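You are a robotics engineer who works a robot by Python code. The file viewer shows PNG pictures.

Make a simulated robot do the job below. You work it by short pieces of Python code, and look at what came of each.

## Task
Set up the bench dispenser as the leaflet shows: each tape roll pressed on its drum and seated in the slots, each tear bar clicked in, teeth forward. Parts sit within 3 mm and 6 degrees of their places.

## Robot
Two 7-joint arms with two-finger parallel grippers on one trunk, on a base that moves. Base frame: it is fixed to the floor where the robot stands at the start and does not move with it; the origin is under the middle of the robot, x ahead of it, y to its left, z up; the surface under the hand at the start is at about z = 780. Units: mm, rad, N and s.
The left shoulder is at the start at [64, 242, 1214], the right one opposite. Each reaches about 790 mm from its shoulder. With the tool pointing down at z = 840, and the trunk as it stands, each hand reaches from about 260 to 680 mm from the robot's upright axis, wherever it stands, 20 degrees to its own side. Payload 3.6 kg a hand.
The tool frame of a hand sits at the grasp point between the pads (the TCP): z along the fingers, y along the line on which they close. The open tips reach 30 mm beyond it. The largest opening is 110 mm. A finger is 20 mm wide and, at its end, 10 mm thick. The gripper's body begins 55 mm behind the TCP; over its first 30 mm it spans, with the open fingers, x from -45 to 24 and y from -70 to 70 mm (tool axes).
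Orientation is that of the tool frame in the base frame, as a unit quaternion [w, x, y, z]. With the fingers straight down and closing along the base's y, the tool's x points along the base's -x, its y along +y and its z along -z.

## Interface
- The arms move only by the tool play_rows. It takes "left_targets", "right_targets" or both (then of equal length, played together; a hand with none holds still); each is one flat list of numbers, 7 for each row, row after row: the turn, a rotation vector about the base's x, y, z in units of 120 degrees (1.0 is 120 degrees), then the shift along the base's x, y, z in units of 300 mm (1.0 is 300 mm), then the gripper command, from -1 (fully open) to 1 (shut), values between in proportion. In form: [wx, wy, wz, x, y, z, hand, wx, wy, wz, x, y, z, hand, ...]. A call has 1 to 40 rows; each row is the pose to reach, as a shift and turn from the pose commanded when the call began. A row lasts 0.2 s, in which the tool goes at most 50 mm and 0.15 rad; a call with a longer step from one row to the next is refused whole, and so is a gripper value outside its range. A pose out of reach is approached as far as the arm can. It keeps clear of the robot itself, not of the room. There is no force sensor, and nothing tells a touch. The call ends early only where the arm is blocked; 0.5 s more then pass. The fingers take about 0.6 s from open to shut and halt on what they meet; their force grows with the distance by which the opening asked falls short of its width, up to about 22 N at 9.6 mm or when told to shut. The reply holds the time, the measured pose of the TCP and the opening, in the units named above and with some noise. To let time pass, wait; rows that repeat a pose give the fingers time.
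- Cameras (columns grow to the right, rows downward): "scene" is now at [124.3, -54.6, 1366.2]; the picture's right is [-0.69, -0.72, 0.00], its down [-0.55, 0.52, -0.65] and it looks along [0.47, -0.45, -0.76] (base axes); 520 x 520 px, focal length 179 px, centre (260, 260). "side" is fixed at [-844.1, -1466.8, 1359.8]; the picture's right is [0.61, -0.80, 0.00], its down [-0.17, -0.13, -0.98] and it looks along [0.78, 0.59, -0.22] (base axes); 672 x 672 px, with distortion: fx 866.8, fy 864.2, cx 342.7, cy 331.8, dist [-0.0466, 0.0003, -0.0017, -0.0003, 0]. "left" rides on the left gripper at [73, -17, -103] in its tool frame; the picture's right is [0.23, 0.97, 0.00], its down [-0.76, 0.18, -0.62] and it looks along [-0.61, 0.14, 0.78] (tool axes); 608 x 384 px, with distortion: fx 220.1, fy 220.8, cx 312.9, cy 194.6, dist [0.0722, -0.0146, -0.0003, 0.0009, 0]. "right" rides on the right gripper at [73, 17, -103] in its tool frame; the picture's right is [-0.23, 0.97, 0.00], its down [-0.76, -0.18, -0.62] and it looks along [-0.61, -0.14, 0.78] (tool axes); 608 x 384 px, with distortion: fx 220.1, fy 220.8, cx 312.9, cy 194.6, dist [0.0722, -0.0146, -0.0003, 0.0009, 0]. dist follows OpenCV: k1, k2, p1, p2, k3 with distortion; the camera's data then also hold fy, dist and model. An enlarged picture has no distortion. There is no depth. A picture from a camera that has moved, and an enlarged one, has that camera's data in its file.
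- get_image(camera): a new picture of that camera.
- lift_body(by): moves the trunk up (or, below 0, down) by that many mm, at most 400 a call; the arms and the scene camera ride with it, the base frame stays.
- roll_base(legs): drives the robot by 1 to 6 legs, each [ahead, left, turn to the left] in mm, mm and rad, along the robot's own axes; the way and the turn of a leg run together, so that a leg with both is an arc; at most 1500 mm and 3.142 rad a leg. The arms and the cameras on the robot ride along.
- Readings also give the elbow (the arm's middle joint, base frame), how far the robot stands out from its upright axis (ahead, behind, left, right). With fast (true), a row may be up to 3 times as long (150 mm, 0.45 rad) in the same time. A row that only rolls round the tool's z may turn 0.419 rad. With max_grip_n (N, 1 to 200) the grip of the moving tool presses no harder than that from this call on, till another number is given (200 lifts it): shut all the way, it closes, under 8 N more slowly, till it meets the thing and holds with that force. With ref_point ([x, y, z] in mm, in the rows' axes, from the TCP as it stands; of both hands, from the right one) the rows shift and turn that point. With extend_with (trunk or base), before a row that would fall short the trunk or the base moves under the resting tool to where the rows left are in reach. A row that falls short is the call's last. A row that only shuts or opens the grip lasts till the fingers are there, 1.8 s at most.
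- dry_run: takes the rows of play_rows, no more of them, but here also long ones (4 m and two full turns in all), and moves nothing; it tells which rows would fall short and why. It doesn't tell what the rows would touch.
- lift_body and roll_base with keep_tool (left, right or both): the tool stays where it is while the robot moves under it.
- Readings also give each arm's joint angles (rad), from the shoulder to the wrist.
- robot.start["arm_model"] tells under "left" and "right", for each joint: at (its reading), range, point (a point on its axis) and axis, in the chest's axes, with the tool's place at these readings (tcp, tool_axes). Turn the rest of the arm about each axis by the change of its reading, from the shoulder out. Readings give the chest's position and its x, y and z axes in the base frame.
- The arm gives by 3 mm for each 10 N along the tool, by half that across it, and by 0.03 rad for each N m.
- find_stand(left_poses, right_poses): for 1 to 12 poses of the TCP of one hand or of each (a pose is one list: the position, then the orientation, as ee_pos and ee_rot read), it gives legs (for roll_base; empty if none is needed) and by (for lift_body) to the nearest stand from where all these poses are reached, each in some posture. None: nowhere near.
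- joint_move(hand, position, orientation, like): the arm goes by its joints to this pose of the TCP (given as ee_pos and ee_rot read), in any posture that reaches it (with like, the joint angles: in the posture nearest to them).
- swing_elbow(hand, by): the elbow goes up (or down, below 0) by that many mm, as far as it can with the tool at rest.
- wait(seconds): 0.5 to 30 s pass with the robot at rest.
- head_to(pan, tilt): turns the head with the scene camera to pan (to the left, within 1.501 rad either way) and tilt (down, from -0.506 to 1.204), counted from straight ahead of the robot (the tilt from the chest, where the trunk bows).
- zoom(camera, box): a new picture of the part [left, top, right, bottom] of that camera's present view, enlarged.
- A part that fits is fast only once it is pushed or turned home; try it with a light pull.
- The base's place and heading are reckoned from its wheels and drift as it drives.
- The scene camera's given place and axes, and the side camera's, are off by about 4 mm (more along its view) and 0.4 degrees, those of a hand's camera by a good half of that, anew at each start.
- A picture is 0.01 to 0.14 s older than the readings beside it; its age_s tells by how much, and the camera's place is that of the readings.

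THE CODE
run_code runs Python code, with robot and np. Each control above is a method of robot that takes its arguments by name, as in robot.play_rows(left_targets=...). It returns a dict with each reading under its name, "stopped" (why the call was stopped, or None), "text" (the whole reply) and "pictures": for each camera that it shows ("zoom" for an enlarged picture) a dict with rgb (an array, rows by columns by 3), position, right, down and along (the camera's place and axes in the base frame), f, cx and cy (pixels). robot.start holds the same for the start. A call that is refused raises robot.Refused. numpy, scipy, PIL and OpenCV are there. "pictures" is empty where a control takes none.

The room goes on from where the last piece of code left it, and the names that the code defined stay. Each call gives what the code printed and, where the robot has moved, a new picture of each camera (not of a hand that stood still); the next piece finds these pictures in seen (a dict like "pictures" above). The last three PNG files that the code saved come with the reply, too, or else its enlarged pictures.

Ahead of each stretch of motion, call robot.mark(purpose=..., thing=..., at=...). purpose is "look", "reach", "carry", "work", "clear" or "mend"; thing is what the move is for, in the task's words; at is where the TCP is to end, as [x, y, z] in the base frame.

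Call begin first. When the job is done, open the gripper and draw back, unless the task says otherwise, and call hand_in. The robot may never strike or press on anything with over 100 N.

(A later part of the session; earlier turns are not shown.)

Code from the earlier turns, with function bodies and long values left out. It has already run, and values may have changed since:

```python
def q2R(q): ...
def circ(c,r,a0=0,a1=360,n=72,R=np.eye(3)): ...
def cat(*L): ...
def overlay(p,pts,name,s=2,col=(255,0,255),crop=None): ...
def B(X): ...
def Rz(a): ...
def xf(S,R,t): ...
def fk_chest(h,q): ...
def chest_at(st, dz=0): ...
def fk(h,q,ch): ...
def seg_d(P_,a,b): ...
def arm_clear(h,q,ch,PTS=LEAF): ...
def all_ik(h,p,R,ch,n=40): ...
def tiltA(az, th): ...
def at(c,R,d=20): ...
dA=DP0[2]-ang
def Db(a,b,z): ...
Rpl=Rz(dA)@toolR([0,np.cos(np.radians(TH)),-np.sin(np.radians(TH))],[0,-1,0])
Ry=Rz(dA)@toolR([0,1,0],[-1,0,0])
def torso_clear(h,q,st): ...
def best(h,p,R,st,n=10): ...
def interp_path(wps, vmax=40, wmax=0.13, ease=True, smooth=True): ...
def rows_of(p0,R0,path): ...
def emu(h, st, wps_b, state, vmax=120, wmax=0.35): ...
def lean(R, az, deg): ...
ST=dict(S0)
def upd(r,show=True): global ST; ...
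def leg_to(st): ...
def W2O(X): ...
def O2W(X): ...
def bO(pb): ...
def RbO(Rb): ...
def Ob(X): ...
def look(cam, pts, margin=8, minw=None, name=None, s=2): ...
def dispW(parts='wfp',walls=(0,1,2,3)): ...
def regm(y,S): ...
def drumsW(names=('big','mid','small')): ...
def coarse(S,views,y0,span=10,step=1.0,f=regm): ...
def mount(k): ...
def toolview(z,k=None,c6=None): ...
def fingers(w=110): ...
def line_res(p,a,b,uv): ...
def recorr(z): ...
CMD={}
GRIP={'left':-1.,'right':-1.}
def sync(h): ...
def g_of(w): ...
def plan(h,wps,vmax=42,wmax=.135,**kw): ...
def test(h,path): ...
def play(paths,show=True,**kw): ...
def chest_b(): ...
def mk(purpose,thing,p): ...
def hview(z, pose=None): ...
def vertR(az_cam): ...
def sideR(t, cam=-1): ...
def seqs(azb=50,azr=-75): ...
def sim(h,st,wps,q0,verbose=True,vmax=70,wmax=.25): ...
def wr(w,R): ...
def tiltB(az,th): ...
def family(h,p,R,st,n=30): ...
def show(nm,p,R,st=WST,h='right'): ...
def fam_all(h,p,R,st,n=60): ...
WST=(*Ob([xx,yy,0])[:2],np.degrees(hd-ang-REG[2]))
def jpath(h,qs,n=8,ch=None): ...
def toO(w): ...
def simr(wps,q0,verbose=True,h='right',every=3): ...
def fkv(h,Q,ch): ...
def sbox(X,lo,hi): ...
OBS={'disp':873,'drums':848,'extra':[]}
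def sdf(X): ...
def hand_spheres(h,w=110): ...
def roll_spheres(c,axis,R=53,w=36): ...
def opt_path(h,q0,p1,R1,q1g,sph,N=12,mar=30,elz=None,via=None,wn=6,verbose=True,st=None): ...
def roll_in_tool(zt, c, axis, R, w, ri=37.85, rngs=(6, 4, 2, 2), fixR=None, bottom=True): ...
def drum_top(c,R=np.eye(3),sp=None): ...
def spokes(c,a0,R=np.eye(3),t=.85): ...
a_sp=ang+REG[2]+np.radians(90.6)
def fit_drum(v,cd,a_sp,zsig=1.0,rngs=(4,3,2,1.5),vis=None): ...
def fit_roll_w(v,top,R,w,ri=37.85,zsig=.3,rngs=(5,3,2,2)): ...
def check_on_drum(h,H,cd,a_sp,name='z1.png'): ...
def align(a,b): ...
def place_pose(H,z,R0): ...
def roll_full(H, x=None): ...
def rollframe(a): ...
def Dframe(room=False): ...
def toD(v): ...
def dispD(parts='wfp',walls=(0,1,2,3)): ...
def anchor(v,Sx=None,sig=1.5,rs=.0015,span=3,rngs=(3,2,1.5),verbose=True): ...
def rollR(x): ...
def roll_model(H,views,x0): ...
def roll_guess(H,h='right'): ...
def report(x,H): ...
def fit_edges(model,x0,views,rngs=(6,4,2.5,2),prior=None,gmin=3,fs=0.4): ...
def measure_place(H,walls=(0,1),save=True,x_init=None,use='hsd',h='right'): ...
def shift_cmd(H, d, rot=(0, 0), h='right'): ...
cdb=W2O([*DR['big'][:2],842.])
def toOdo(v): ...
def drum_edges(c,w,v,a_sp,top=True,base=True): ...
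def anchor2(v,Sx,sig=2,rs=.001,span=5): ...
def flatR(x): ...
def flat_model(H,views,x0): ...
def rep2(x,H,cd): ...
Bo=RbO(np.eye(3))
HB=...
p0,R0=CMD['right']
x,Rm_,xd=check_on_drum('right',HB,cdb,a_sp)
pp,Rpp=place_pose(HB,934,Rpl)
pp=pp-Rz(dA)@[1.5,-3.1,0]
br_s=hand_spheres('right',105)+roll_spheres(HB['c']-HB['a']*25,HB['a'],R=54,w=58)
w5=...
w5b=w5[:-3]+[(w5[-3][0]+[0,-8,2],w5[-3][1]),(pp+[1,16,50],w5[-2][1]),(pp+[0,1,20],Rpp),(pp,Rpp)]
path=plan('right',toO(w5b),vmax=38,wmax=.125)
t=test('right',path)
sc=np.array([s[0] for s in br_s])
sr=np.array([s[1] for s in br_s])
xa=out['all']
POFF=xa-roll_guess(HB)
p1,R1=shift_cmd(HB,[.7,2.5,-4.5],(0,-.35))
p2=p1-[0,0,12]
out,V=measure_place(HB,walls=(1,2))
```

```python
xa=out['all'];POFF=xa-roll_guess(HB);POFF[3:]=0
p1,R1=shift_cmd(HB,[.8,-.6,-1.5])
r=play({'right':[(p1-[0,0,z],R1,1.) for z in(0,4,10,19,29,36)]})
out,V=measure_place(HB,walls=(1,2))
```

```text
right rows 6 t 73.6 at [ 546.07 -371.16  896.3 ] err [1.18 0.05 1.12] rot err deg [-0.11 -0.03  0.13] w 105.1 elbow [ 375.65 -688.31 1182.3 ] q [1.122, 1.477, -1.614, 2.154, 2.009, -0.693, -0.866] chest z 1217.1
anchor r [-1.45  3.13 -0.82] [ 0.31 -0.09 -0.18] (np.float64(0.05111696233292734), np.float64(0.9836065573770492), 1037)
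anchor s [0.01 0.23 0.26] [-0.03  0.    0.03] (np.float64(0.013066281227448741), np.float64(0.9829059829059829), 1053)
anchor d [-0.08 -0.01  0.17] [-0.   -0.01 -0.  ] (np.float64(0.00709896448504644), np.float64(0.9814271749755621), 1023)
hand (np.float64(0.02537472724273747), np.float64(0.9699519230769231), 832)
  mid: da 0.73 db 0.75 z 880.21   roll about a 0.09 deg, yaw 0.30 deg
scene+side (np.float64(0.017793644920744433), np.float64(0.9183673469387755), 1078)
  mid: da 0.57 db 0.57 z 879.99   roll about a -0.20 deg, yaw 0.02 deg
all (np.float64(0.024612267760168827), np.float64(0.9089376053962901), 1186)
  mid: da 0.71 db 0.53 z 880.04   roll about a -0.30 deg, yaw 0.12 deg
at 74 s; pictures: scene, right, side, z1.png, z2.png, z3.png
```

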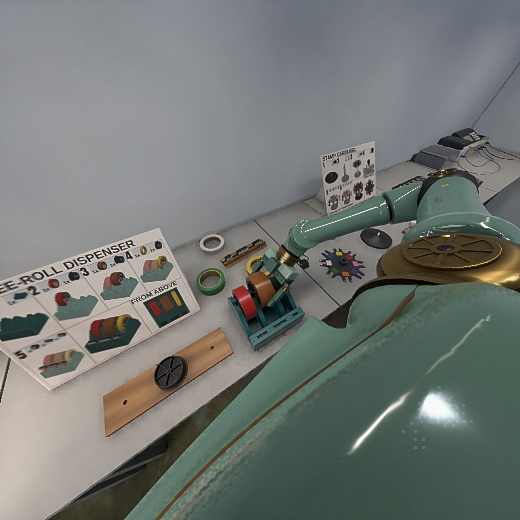

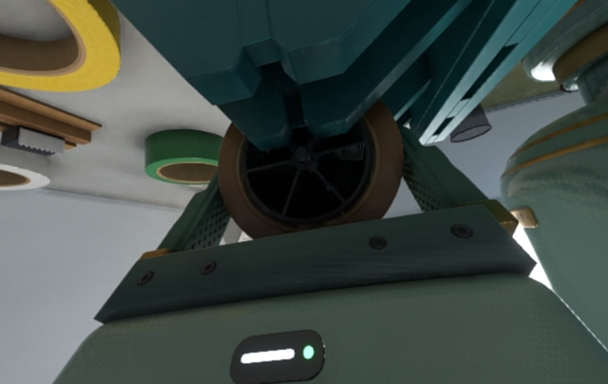

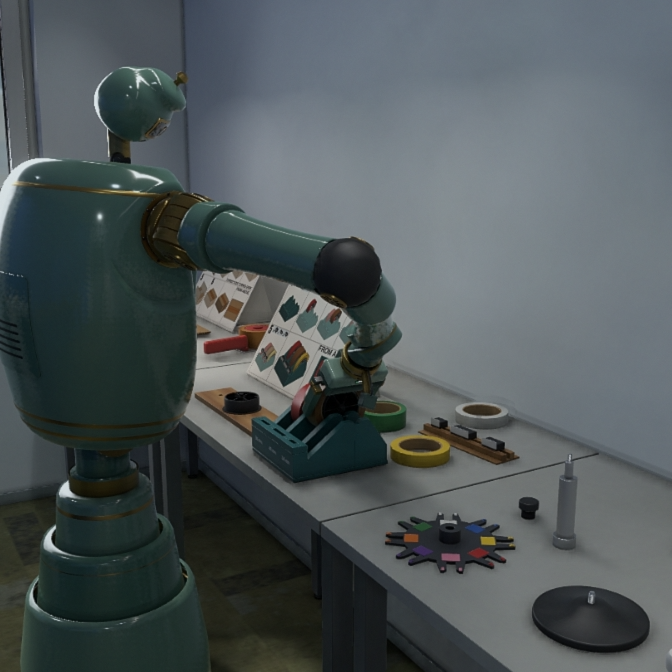

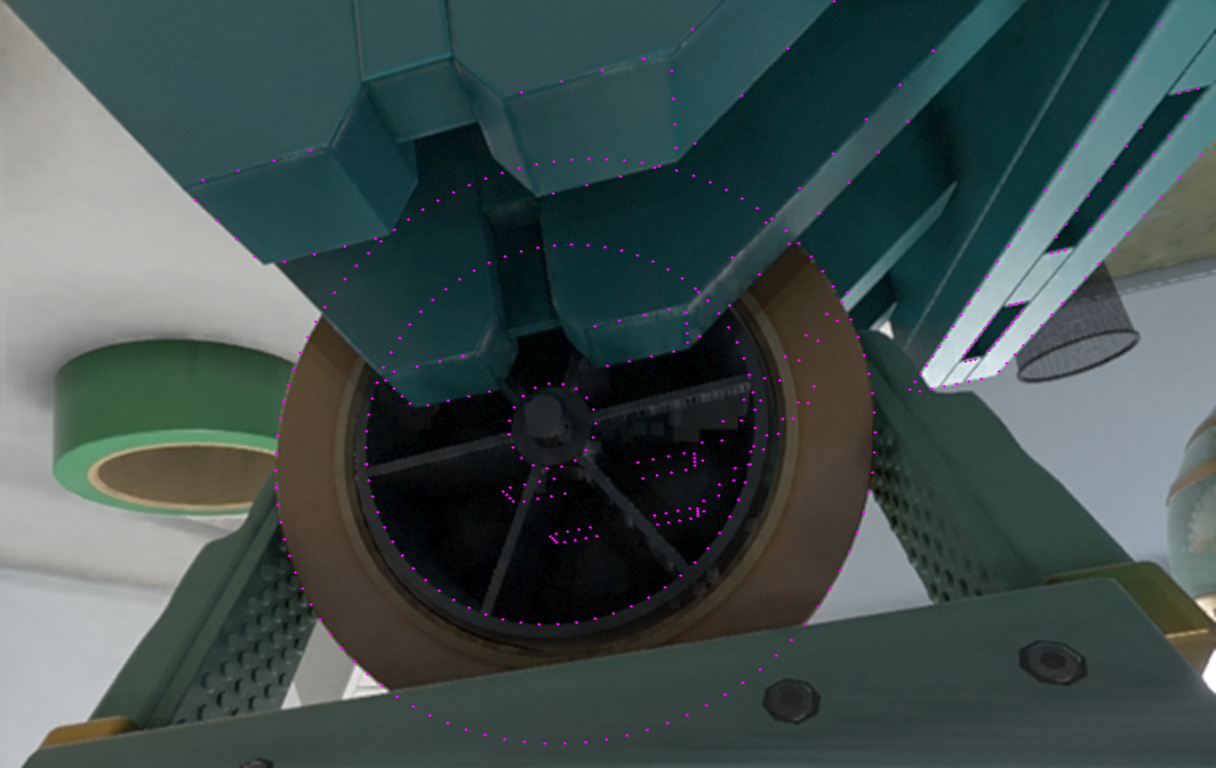

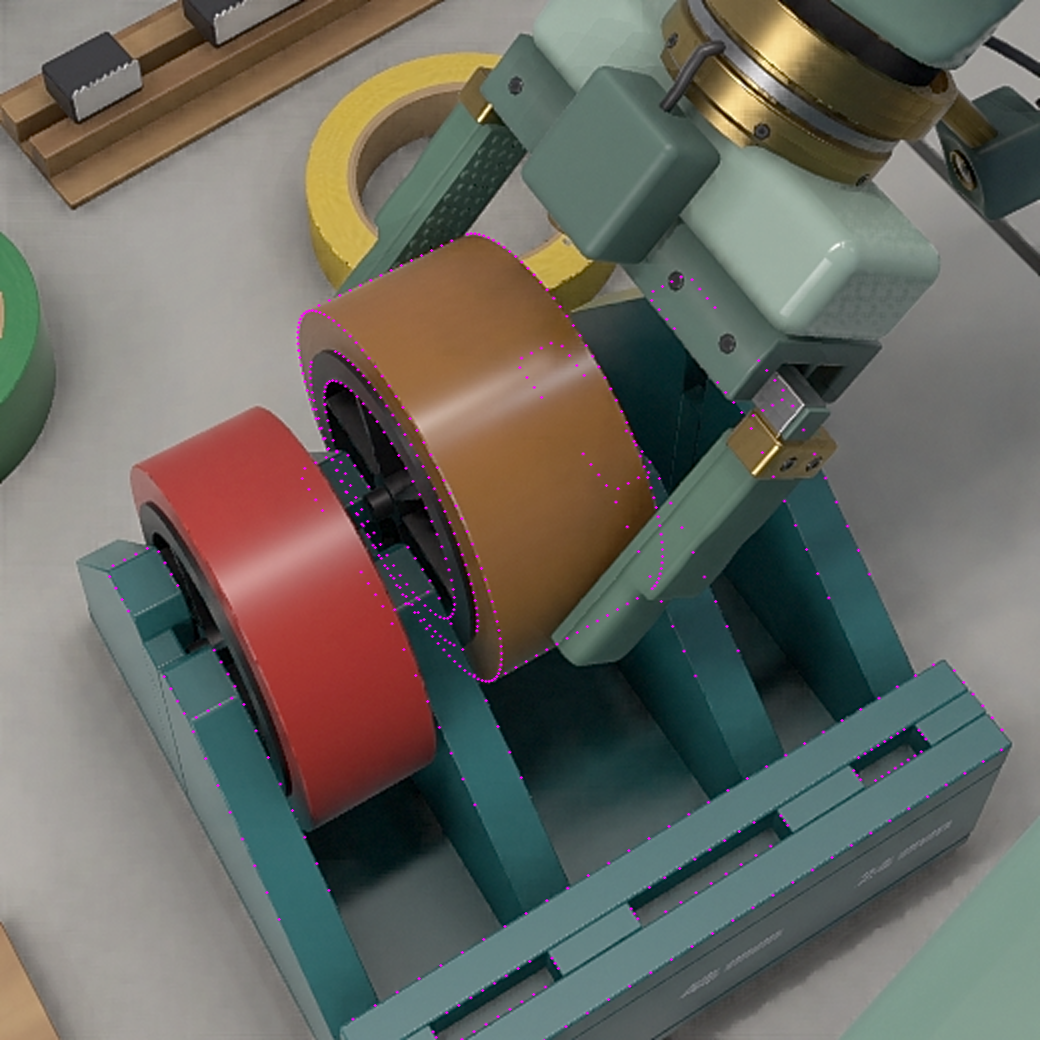

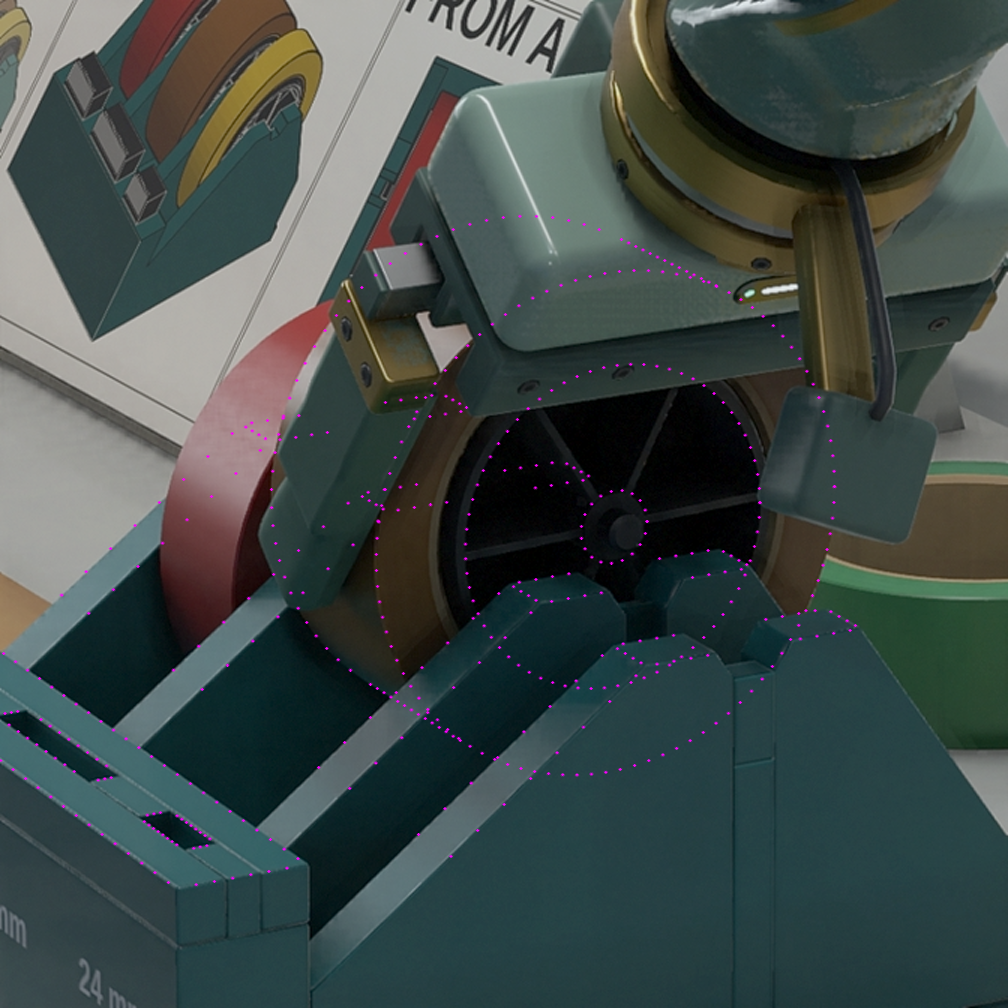

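```python
xa=out['all'];POFF=xa-roll_guess(HB);POFF[3:]=0
p1,R1=shift_cmd(HB,[-.5,-.5,-3])
r=play({'right':[(p1-[0,0,z],R1,1.) for z in(0,4,9,15,21,25,27)]})
POFF[2]+=1.8
out,V=measure_place(HB,walls=(1,2),use='sd')
```

```text
right rows 7 t 75.1 at [ 543.07 -372.79  868.6 ] err [-1.31 -1.08  3.42] rot err deg [ 0.03 -0.21 -0.04] w 105.1 elbow [ 384.84 -681.84 1172.1 ] q [1.065, 1.431, -1.635, 2.094, 1.993, -0.62, -0.944] chest z 1217.3
anchor s [-0.02  0.23  0.09] [-0.04  0.01  0.04] (np.float64(0.011305996398543579), np.float64(0.9801699716713881), 1059)
anchor d [-0.06 -0.08  0.03] [ 0. -0. -0.] (np.float64(0.004108511779316147), np.float64(0.9782823297137216), 1013)
scene+side (np.float64(0.018055771794077323), np.float64(0.9306243805748265), 1009)
  mid: da -1.02 db 0.33 z 852.49   roll about a -0.06 deg, yaw -0.14 deg
all (np.float64(0.018055771794077323), np.float64(0.9306243805748265), 1009)
  mid: da -1.02 db 0.33 z 852.49   roll about a -0.06 deg, yaw -0.14 deg
at 75 s; pictures: scene, right, side, z2.png, z3.png
```

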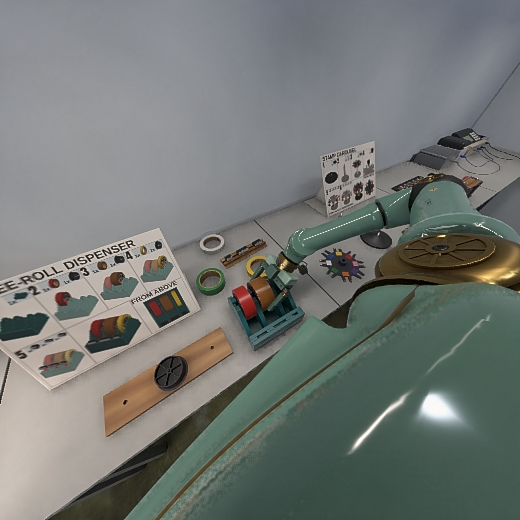

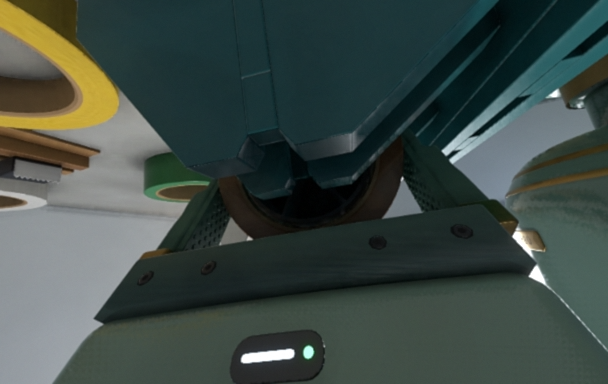

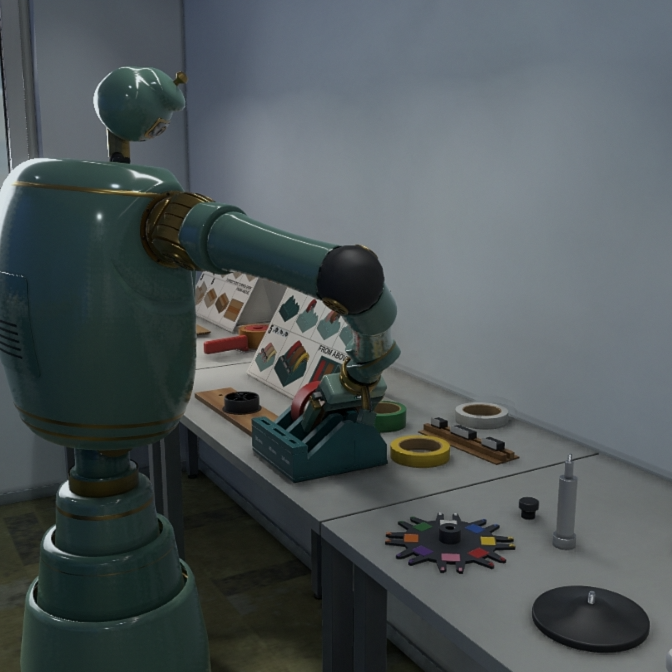

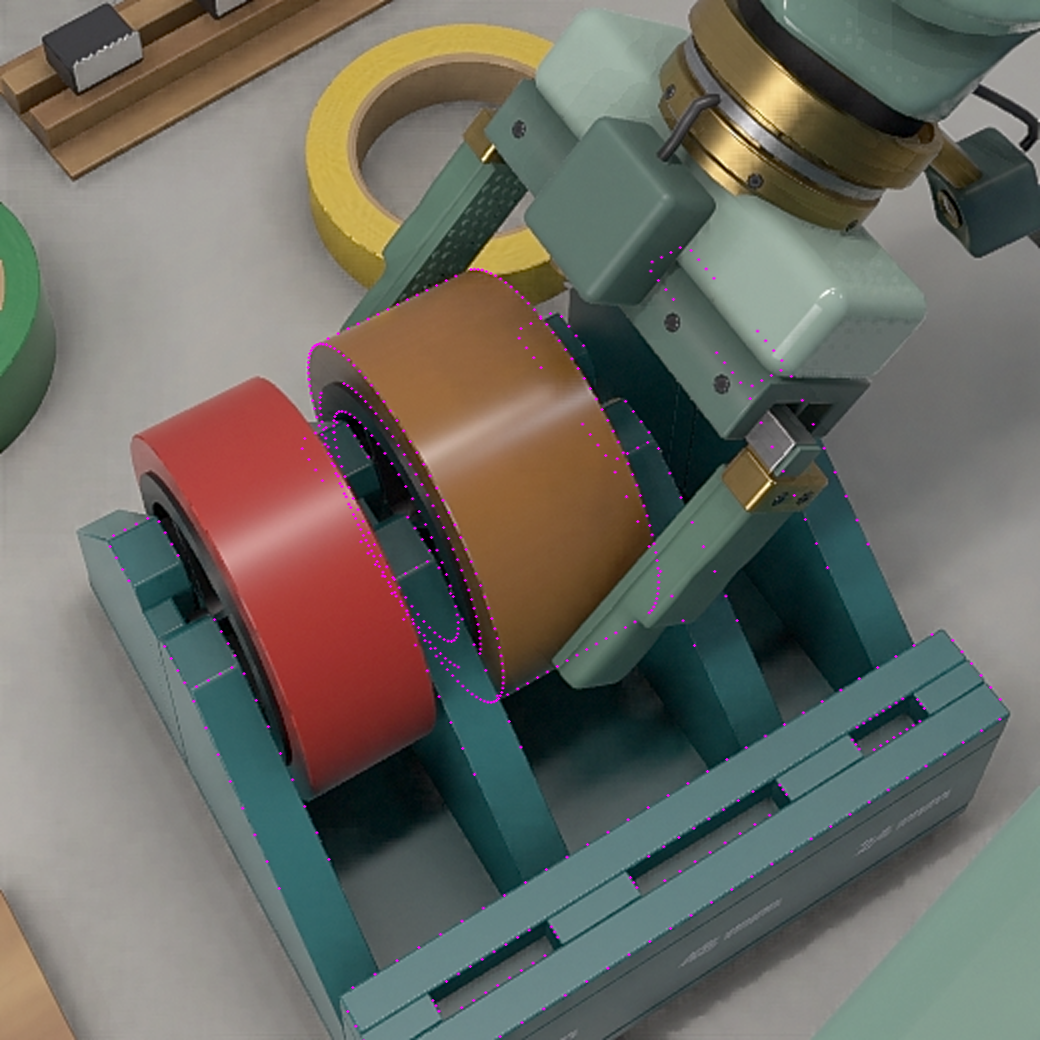

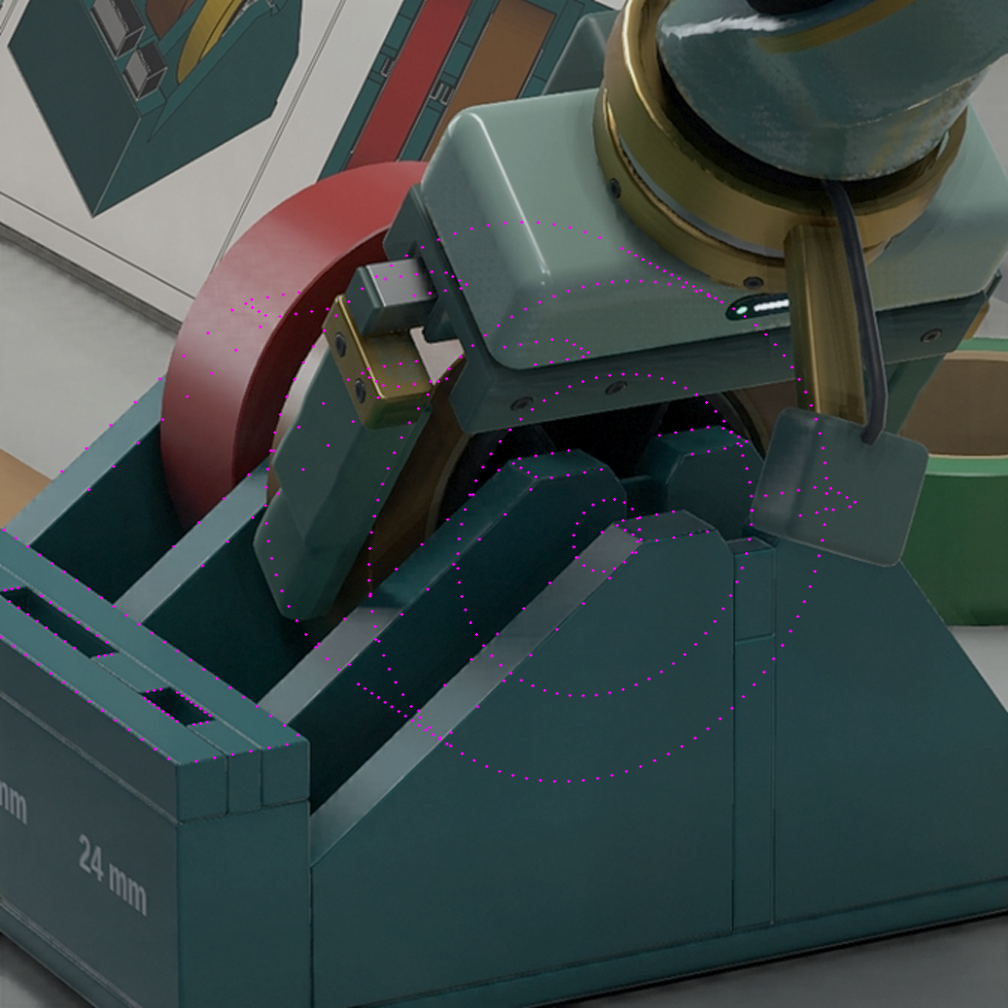

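```python
Rv=vertR(-90)
def show_all(nm,p,R,st,n=40,k=3):
    S=[q for q in all_ik('right',p,R,chest_at(st),n) if q[2]<.4]
    for lab,G in(('q6<0,q5>0',[q for q in S if q[5]<0 and q[4]>0]),('q6<0,q5<0',[q for q in S if q[5]<0 and q[4]<=0]),('q6>0',[q for q in S if q[5]>0])):
        G.sort(key=lambda q:q[2])
        for i in sorted(set(np.linspace(0,len(G)-1,k).astype(int))) if G else []: print(nm,lab,G[i],'el',fk('right',G[i],chest_at(st))[2][3].round(),round(torso_clear('right',G[i],st)))
show_all('ypick',np.array([727,-439,822.]),Rv,WST,k=2)
show_all('ydrum',np.array([454,-37,836.]),Rv,WST,k=2)
for st in[(130,-420,30),(130,-400,10),(140,-330,0)]:
    print(st);show_all('  yplace',Db(125,-185,897),Ry,st,50)
```

```text
ypick q6<0,q5>0 [ 1.81  0.72 -2.54  1.37  2.16 -0.86 -0.71] el [ 549. -537. 1218.] 182
ypick q6<0,q5>0 [ 0.58  0.25  0.11  1.37  1.08 -2.37 -0.65] el [ 443. -443.  956.] 94
ydrum q6<0,q5>0 [ 1.9  -0.38 -2.39  1.69  1.93 -0.77  0.73] el [ 520. -208. 1250.] 65
ydrum q6<0,q5>0 [ 0.42 -0.2  -0.96  1.69  1.29 -2.7   0.79] el [ 356. -292.  929.] -3
ydrum q6>0 [ 0.24 -0.34 -0.78  1.69  1.83  2.69  1.38] el [ 299. -262.  930.] -62
(130, -420, 30)
  yplace q6<0,q5>0 [-0.35  0.83 -0.15  1.91  2.84 -0.83 -0.28] el [ 358. -830. 1010.] 143
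  yplace q6<0,q5>0 [-0.36  0.76 -0.08  1.91  2.74 -0.88 -0.18] el [ 343. -823.  998.] 135
  yplace q6<0,q5>0 [-0.29  0.22  0.32  1.91  2.32 -1.47  0.42] el [ 261. -712.  925.] 56
  yplace q6<0,q5<0 [-0.16  1.12 -0.55  1.91 -2.84 -0.75 -0.83] el [ 428. -844. 1063.] 171
  yplace q6>0 [ 0.92  1.28 -1.9   1.91  0.55  0.98  1.29] el [ 518. -811. 1126.] 190
  yplace q6>0 [ 0.55  1.29 -1.45  1.91  0.42  0.89  1.43] el [ 495. -825. 1111.] 187
  yplace q6>0 [ 0.3   1.27 -1.16  1.91  0.31  0.84  1.54] el [ 479. -833. 1100.] 184
(130, -400, 10)
  yplace q6<0,q5>0 [ 0.35  0.82 -0.82  1.71  2.84 -0.87 -0.17] el [ 342. -824.  994.] 146
  yplace q6<0,q5>0 [ 0.31  0.79 -0.74  1.71  2.77 -0.9  -0.11] el [ 334. -819.  986.] 141
  yplace q6<0,q5>0 [ 0.12 -0.16  0.35  1.71  2.19 -2.16  0.83] el [ 254. -583.  903.] -13
  yplace q6<0,q5<0 [ 1.53  0.71 -2.55  1.71 -1.76 -1.19 -1.22] el [ 505. -773. 1149.] 179
  yplace q6>0 [ 1.28  0.88 -2.13  1.71  0.46  0.95  1.55] el [ 464. -815. 1111.] 181
  yplace q6>0 [ 1.09  0.93 -1.85  1.71  0.26  0.85  1.74] el [ 439. -829. 1087.] 179
(140, -330, 0)
  yplace q6<0,q5>0 [ 0.46  0.76 -0.84  1.58  2.84 -1.14 -0.01] el [ 301. -771.  992.] 143
  yplace q6<0,q5>0 [ 0.4   0.72 -0.73  1.58  2.77 -1.19  0.07] el [ 292. -762.  980.] 136
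  yplace q6<0,q5>0 [ 0.24 -0.17  0.39  1.58  2.38 -2.51  1.05] el [ 268. -531.  909.] 2
  yplace q6>0 [ 1.29  0.82 -2.1   1.58  0.18  1.08  1.75] el [ 410. -783. 1110.] 179
at 75 s; pictures: none, as the robot has not moved
```

```python
p0,R0=CMD['right'];Rdd,_=Dframe();pb=p0+[0,0,2.0]
mk('clear','brown tape roll',pb-R0[:,2]*60)
r=play({'right':[(pb,R0,1.),(pb,R0,-1.)]})
cy=np.array([680.7,-439.1,802.]);RY=54.7;rm=(RY+37.85)/2
pgy=cy+[rm,0,20]     # tips 10 mm under the roll's top
w=[(pb-R0[:,2]*25+[0,0,2],R0,-1),(pb-R0[:,2]*62+[0,0,12],R0,-1),(bO([610,-432,945]),RbO(Rz(dA/2)@sideR(24)@Rz(0)),-.6),(bO([700,-439,915]),RbO(sideR(6)),.2),(bO(pgy+[0,0,38]),RbO(Rv),g_of(32))]
path=plan('right',w,vmax=30,wmax=.11);t=test('right',path);print(t)
OBS['extra']=[([455,-78,700],[540,4,824]),([492,-378,700],[600,-270,906])]
def clear_of(path,sph):
    sc=np.array([s[0] for s in sph]);sr=np.array([s[1] for s in sph]);return [round(float((sdf(np.array([Ob(p+R@c) for c in sc]))-sr).min())) for p,R,g in path]
print(clear_of(path,hand_spheres('right')),[Ob(p).round().tolist() for p,R,g in path])
```

```text
right rows 2 t 75.8 at [ 543.01 -373.14  865.7 ] err [-1.38 -1.44 -1.48] rot err deg [ 0.03 -0.21 -0.04] w 110.0 elbow [ 385.2  -682.66 1170.9 ] q [1.061, 1.431, -1.637, 2.093, 1.993, -0.618, -0.948] chest z 1217.1
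(12, 'every row is in reach')
[-8, -2, 11, 23, 31, 37, 36, 27, 29, 36, 25, 14] [[544.0, -382.0, 881.0], [543.0, -397.0, 904.0], [544.0, -412.0, 927.0], [562.0, -423.0, 937.0], [589.0, -428.0, 943.0], [617.0, -433.0, 945.0], [644.0, -436.0, 940.0], [671.0, -438.0, 931.0], [696.0, -439.0, 918.0], [714.0, -439.0, 897.0], [724.0, -439.0, 871.0], [727.0, -439.0, 860.0]]
at 76 s; pictures: scene, right, side
```

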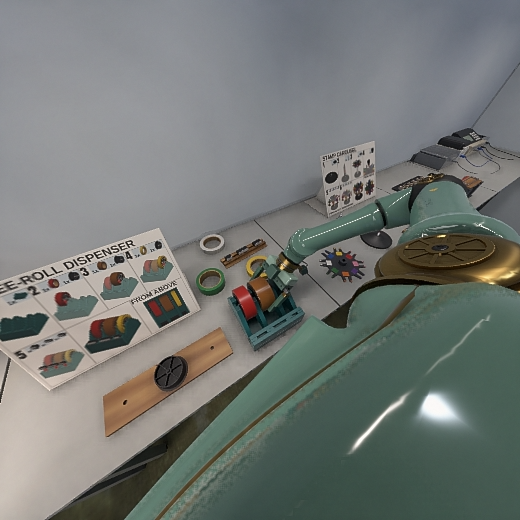

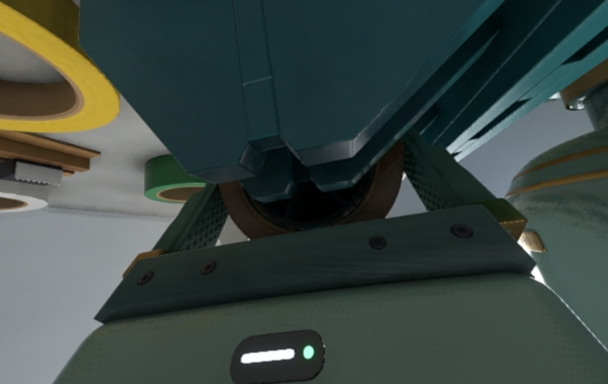

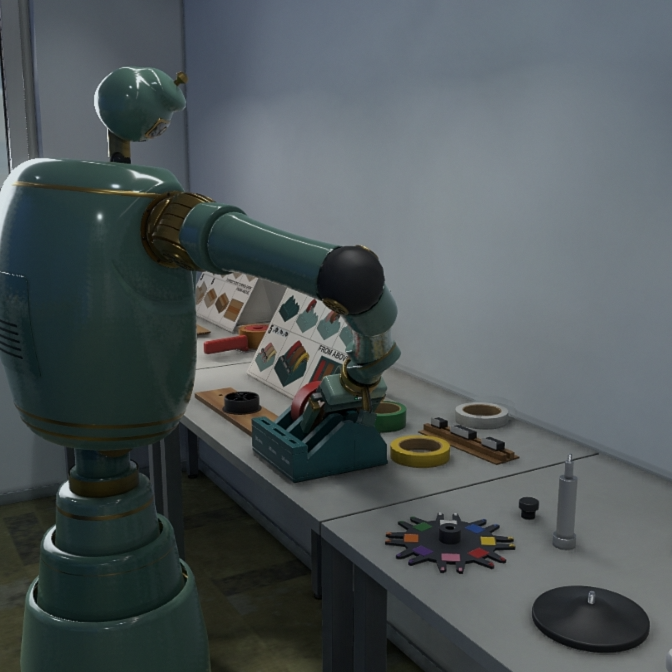

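```python
mk('reach','yellow tape roll',bO(pgy)); r=play({'right':path})
c0=bO(cy);zr=look('right',circ(c0,60)[0]);hr=hview(zr)
def m(x,k): return cat(circ(x[:3],x[3],n=100),circ(x[:3],37.85,n=100))
y0=coarse(m([*c0,RY],0),{'r':hr},[0,0,0,0],6,1.)
xy,q=fit_edges(m,[*(c0+[y0[0],y0[1],0]),RY],{'r':hr},rngs=(6,4,2,2),prior=lambda x:np.array([(x[2]-801)/2]));print(xy,Ob(xy[:3]),q)
overlay(hr,np.r_[m(xy,0)[0],xf(fingers(ST['right_gripper_width']),q2R(ST['right_ee_rot']),CMD['right'][0])[0]],'z1.png')
zd=look('side',circ(O2W(c0)+[0,0,20],80)[0],name='z3.png',s=1.5)
```

```text
right rows 12 t 78.9 at [ 725.81 -440.43  864.  ] err [-1.17 -1.33  4.  ] rot err deg [-0.03  0.16  0.08] w 31.7 elbow [ 501.96 -595.59 1151.3 ] q [1.36, 0.974, -1.597, 1.464, 1.845, -1.491, -0.429] chest z 1216.9
[ 455.68 -679.09  803.02   54.71] [ 682.29 -439.82  803.02] (np.float64(0.08398551032584105), np.float64(0.8656126482213439), 253)
at 79 s; pictures: scene, right, side, z1.png, z3.png
```

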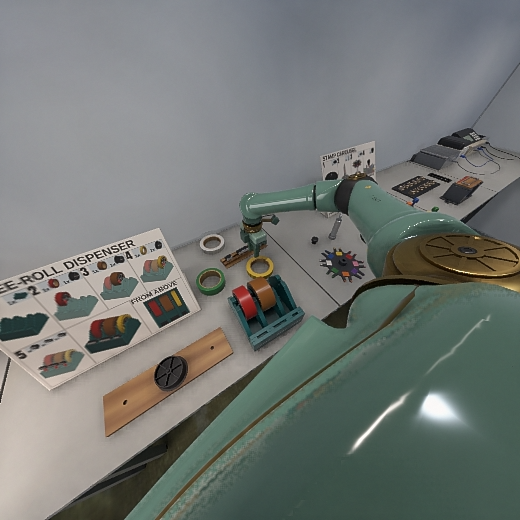

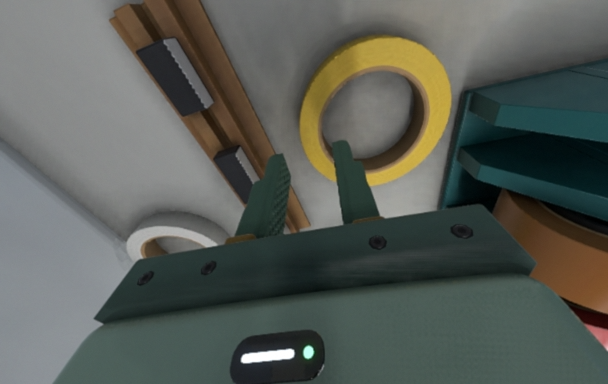

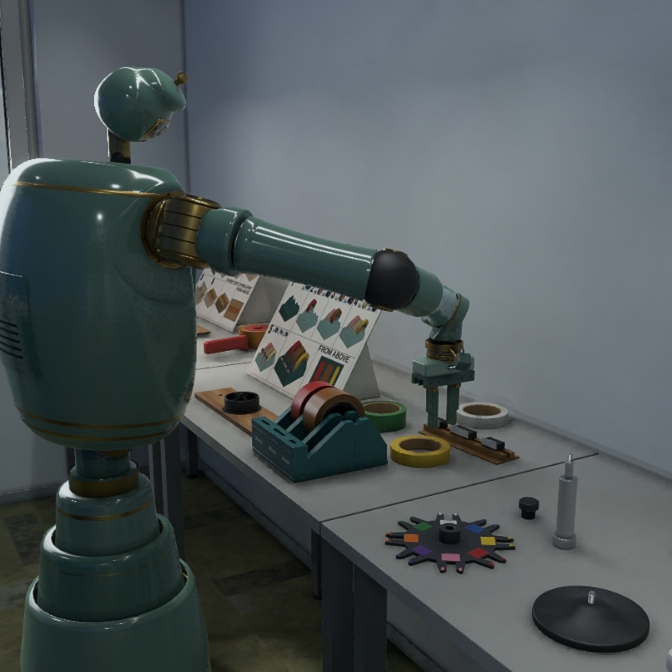

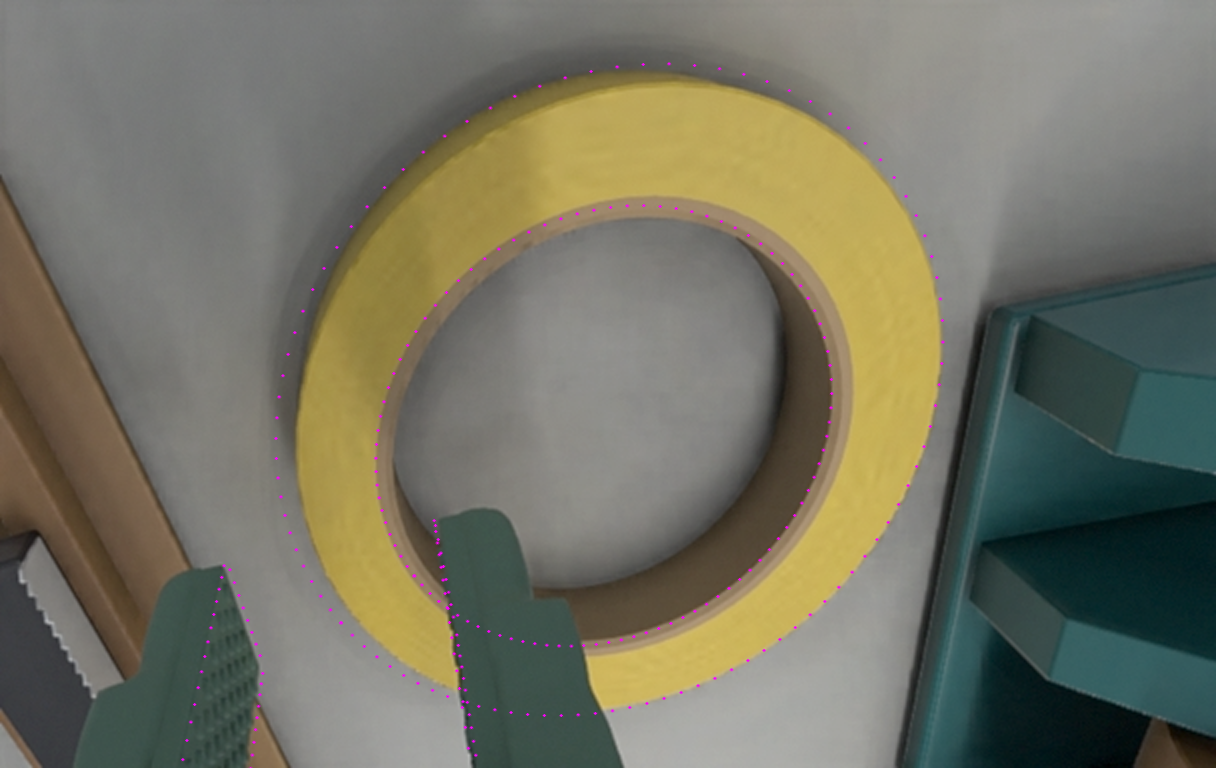

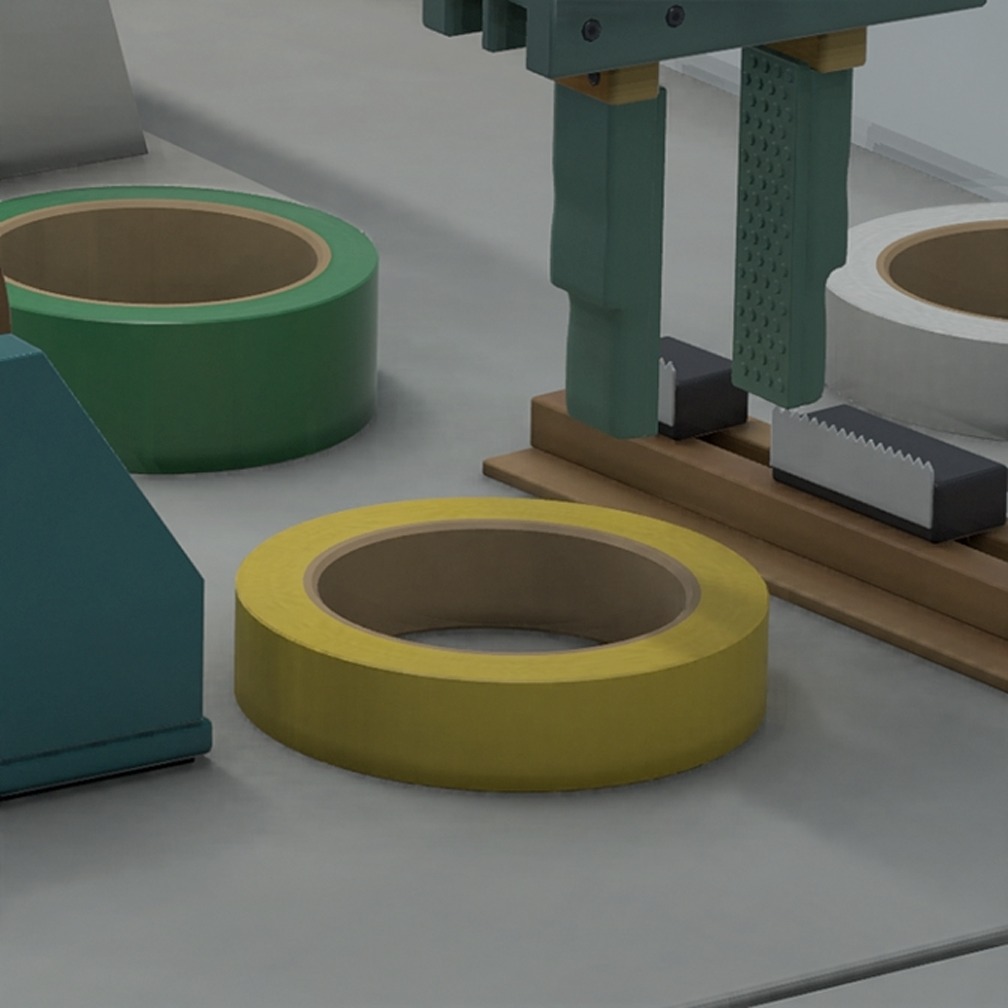

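```python
best_=None
for z0 in(795,797,799):
    c1=np.array([c0[0],c0[1],z0]);y0=coarse(m([*c1,RY],0),{'r':hr},[0,0,0,0],4,.5)
    x_,q=fit_edges(m,[*(c1+[y0[0],y0[1],0]),RY],{'r':hr},rngs=(4,3,2,2));print(Ob(x_[:3]),x_[3],q)
    if best_ is None or q[1]>best_[0]: best_=(q[1],x_)
xy=best_[1];overlay(hr,m(xy,0)[0],'z1.png')
print('camera reading vs command',Ob(zr['position'])-Ob(hr['position']))
```

```text
[ 679.75 -436.53  797.11] 54.88419702429293 (np.float64(0.25526223941009873), np.float64(0.8531073446327684), 177)
[ 679.75 -436.53  797.11] 54.88429935918851 (np.float64(0.2543617036952677), np.float64(0.8531073446327684), 177)
[ 679.75 -436.53  797.11] 54.88421186227689 (np.float64(0.25508875726780733), np.float64(0.8531073446327684), 177)
camera reading vs command [ 0.18 -1.91  4.01]
at 79 s; pictures: z1.png
```

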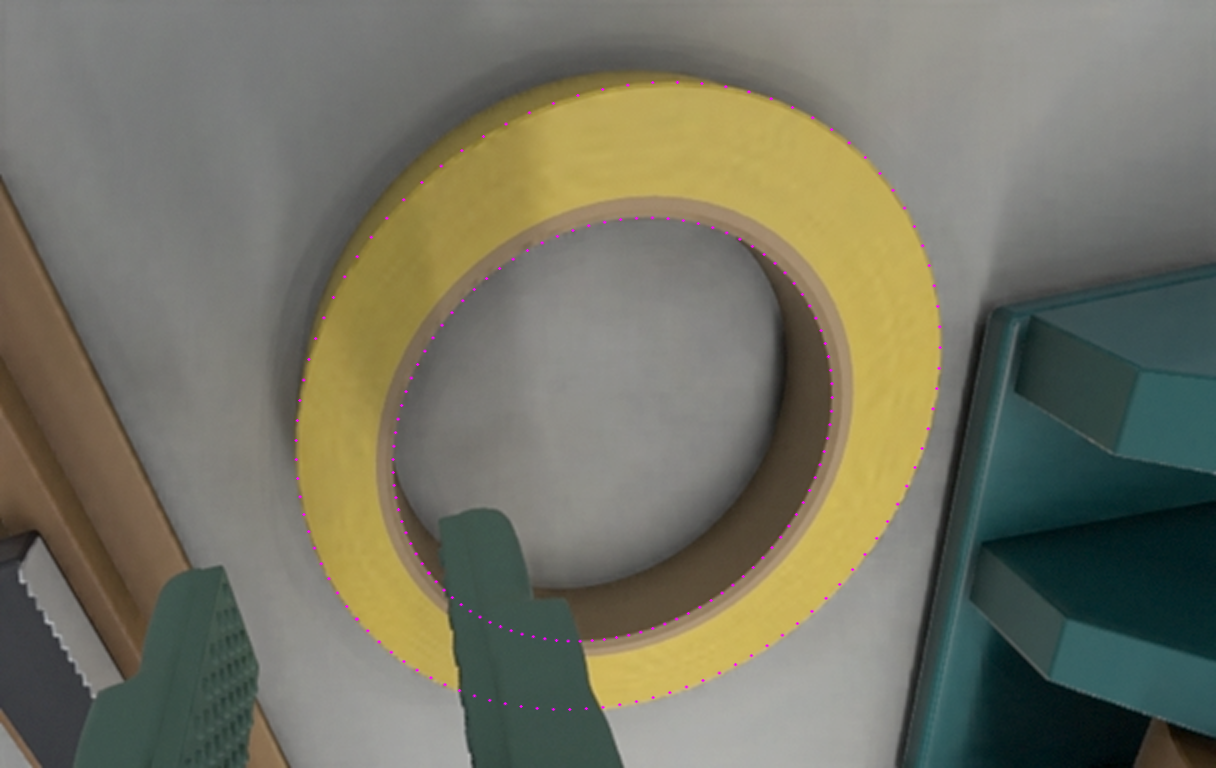

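```python
RO=RbO(Rv);tp=xy[:3]+Bo@[45.6,-.8,0];tp[2]=817.5;g0=GRIP['right']
r=play({'right':[(tp+[0,0,z],RO,g0) for z in(34,21,9,2,0)]+[(tp,RO,g0),(tp,RO,1.)]})
RT=q2R(ST['right_ee_rot']);zr=look('right',circ(xy[:3],62)[0]);zt=toolview(zr)
best_=None
for dz in(-2,0,2,4):
    x,Rm_,q,pts=roll_in_tool(zt,RT.T@(xy[:3]+[0,-0,dz]-tp),RT.T@[0,0,1.],54.85,24,rngs=(8,6,4,2,2));print(x,B(RT@Rm_[:,2])*57.3,q)
    if best_ is None or q[1]>best_[0]: best_=(q[1],x,Rm_,pts)
_,x,Rm_,pts=best_;overlay(zt,np.r_[pts,fingers(ST['right_gripper_width'])[0]],'z1.png')
zd=look('side',circ(O2W(c0)+[0,0,20],80)[0],name='z3.png',s=1.5)
```

```text
right rows 7 t 80.7 at [ 725.28 -438.7   819.2 ] err [-0.08 -1.38  1.7 ] rot err deg [-0.03  0.16  0.08] w 17.5 elbow [ 504.36 -582.47 1125.8 ] q [1.269, 0.918, -1.595, 1.374, 1.773, -1.386, -0.489] chest z 1216.9
[-1.43 45.55 18.18  0.01 -0.01 55.04 38.88] [ 0.5  -0.86 57.29] (np.float64(0.12248898357325733), np.float64(0.8470948012232415), 327)
[-1.42 45.54 18.16  0.01 -0.01 55.03 38.83] [ 0.56 -0.79 57.29] (np.float64(0.11262681902012468), np.float64(0.8292682926829268), 328)
[-1.42 45.54 18.18  0.01 -0.01 55.03 38.86] [ 0.56 -0.81 57.29] (np.float64(0.11855304713115988), np.float64(0.8318042813455657), 327)
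[-1.4  45.52 18.14  0.01 -0.01 55.01 38.74] [ 0.62 -0.7  57.29] (np.float64(0.09864967500410486), np.float64(0.8229813664596274), 322)
at 81 s; pictures: scene, right, side, z1.png, z3.png
```

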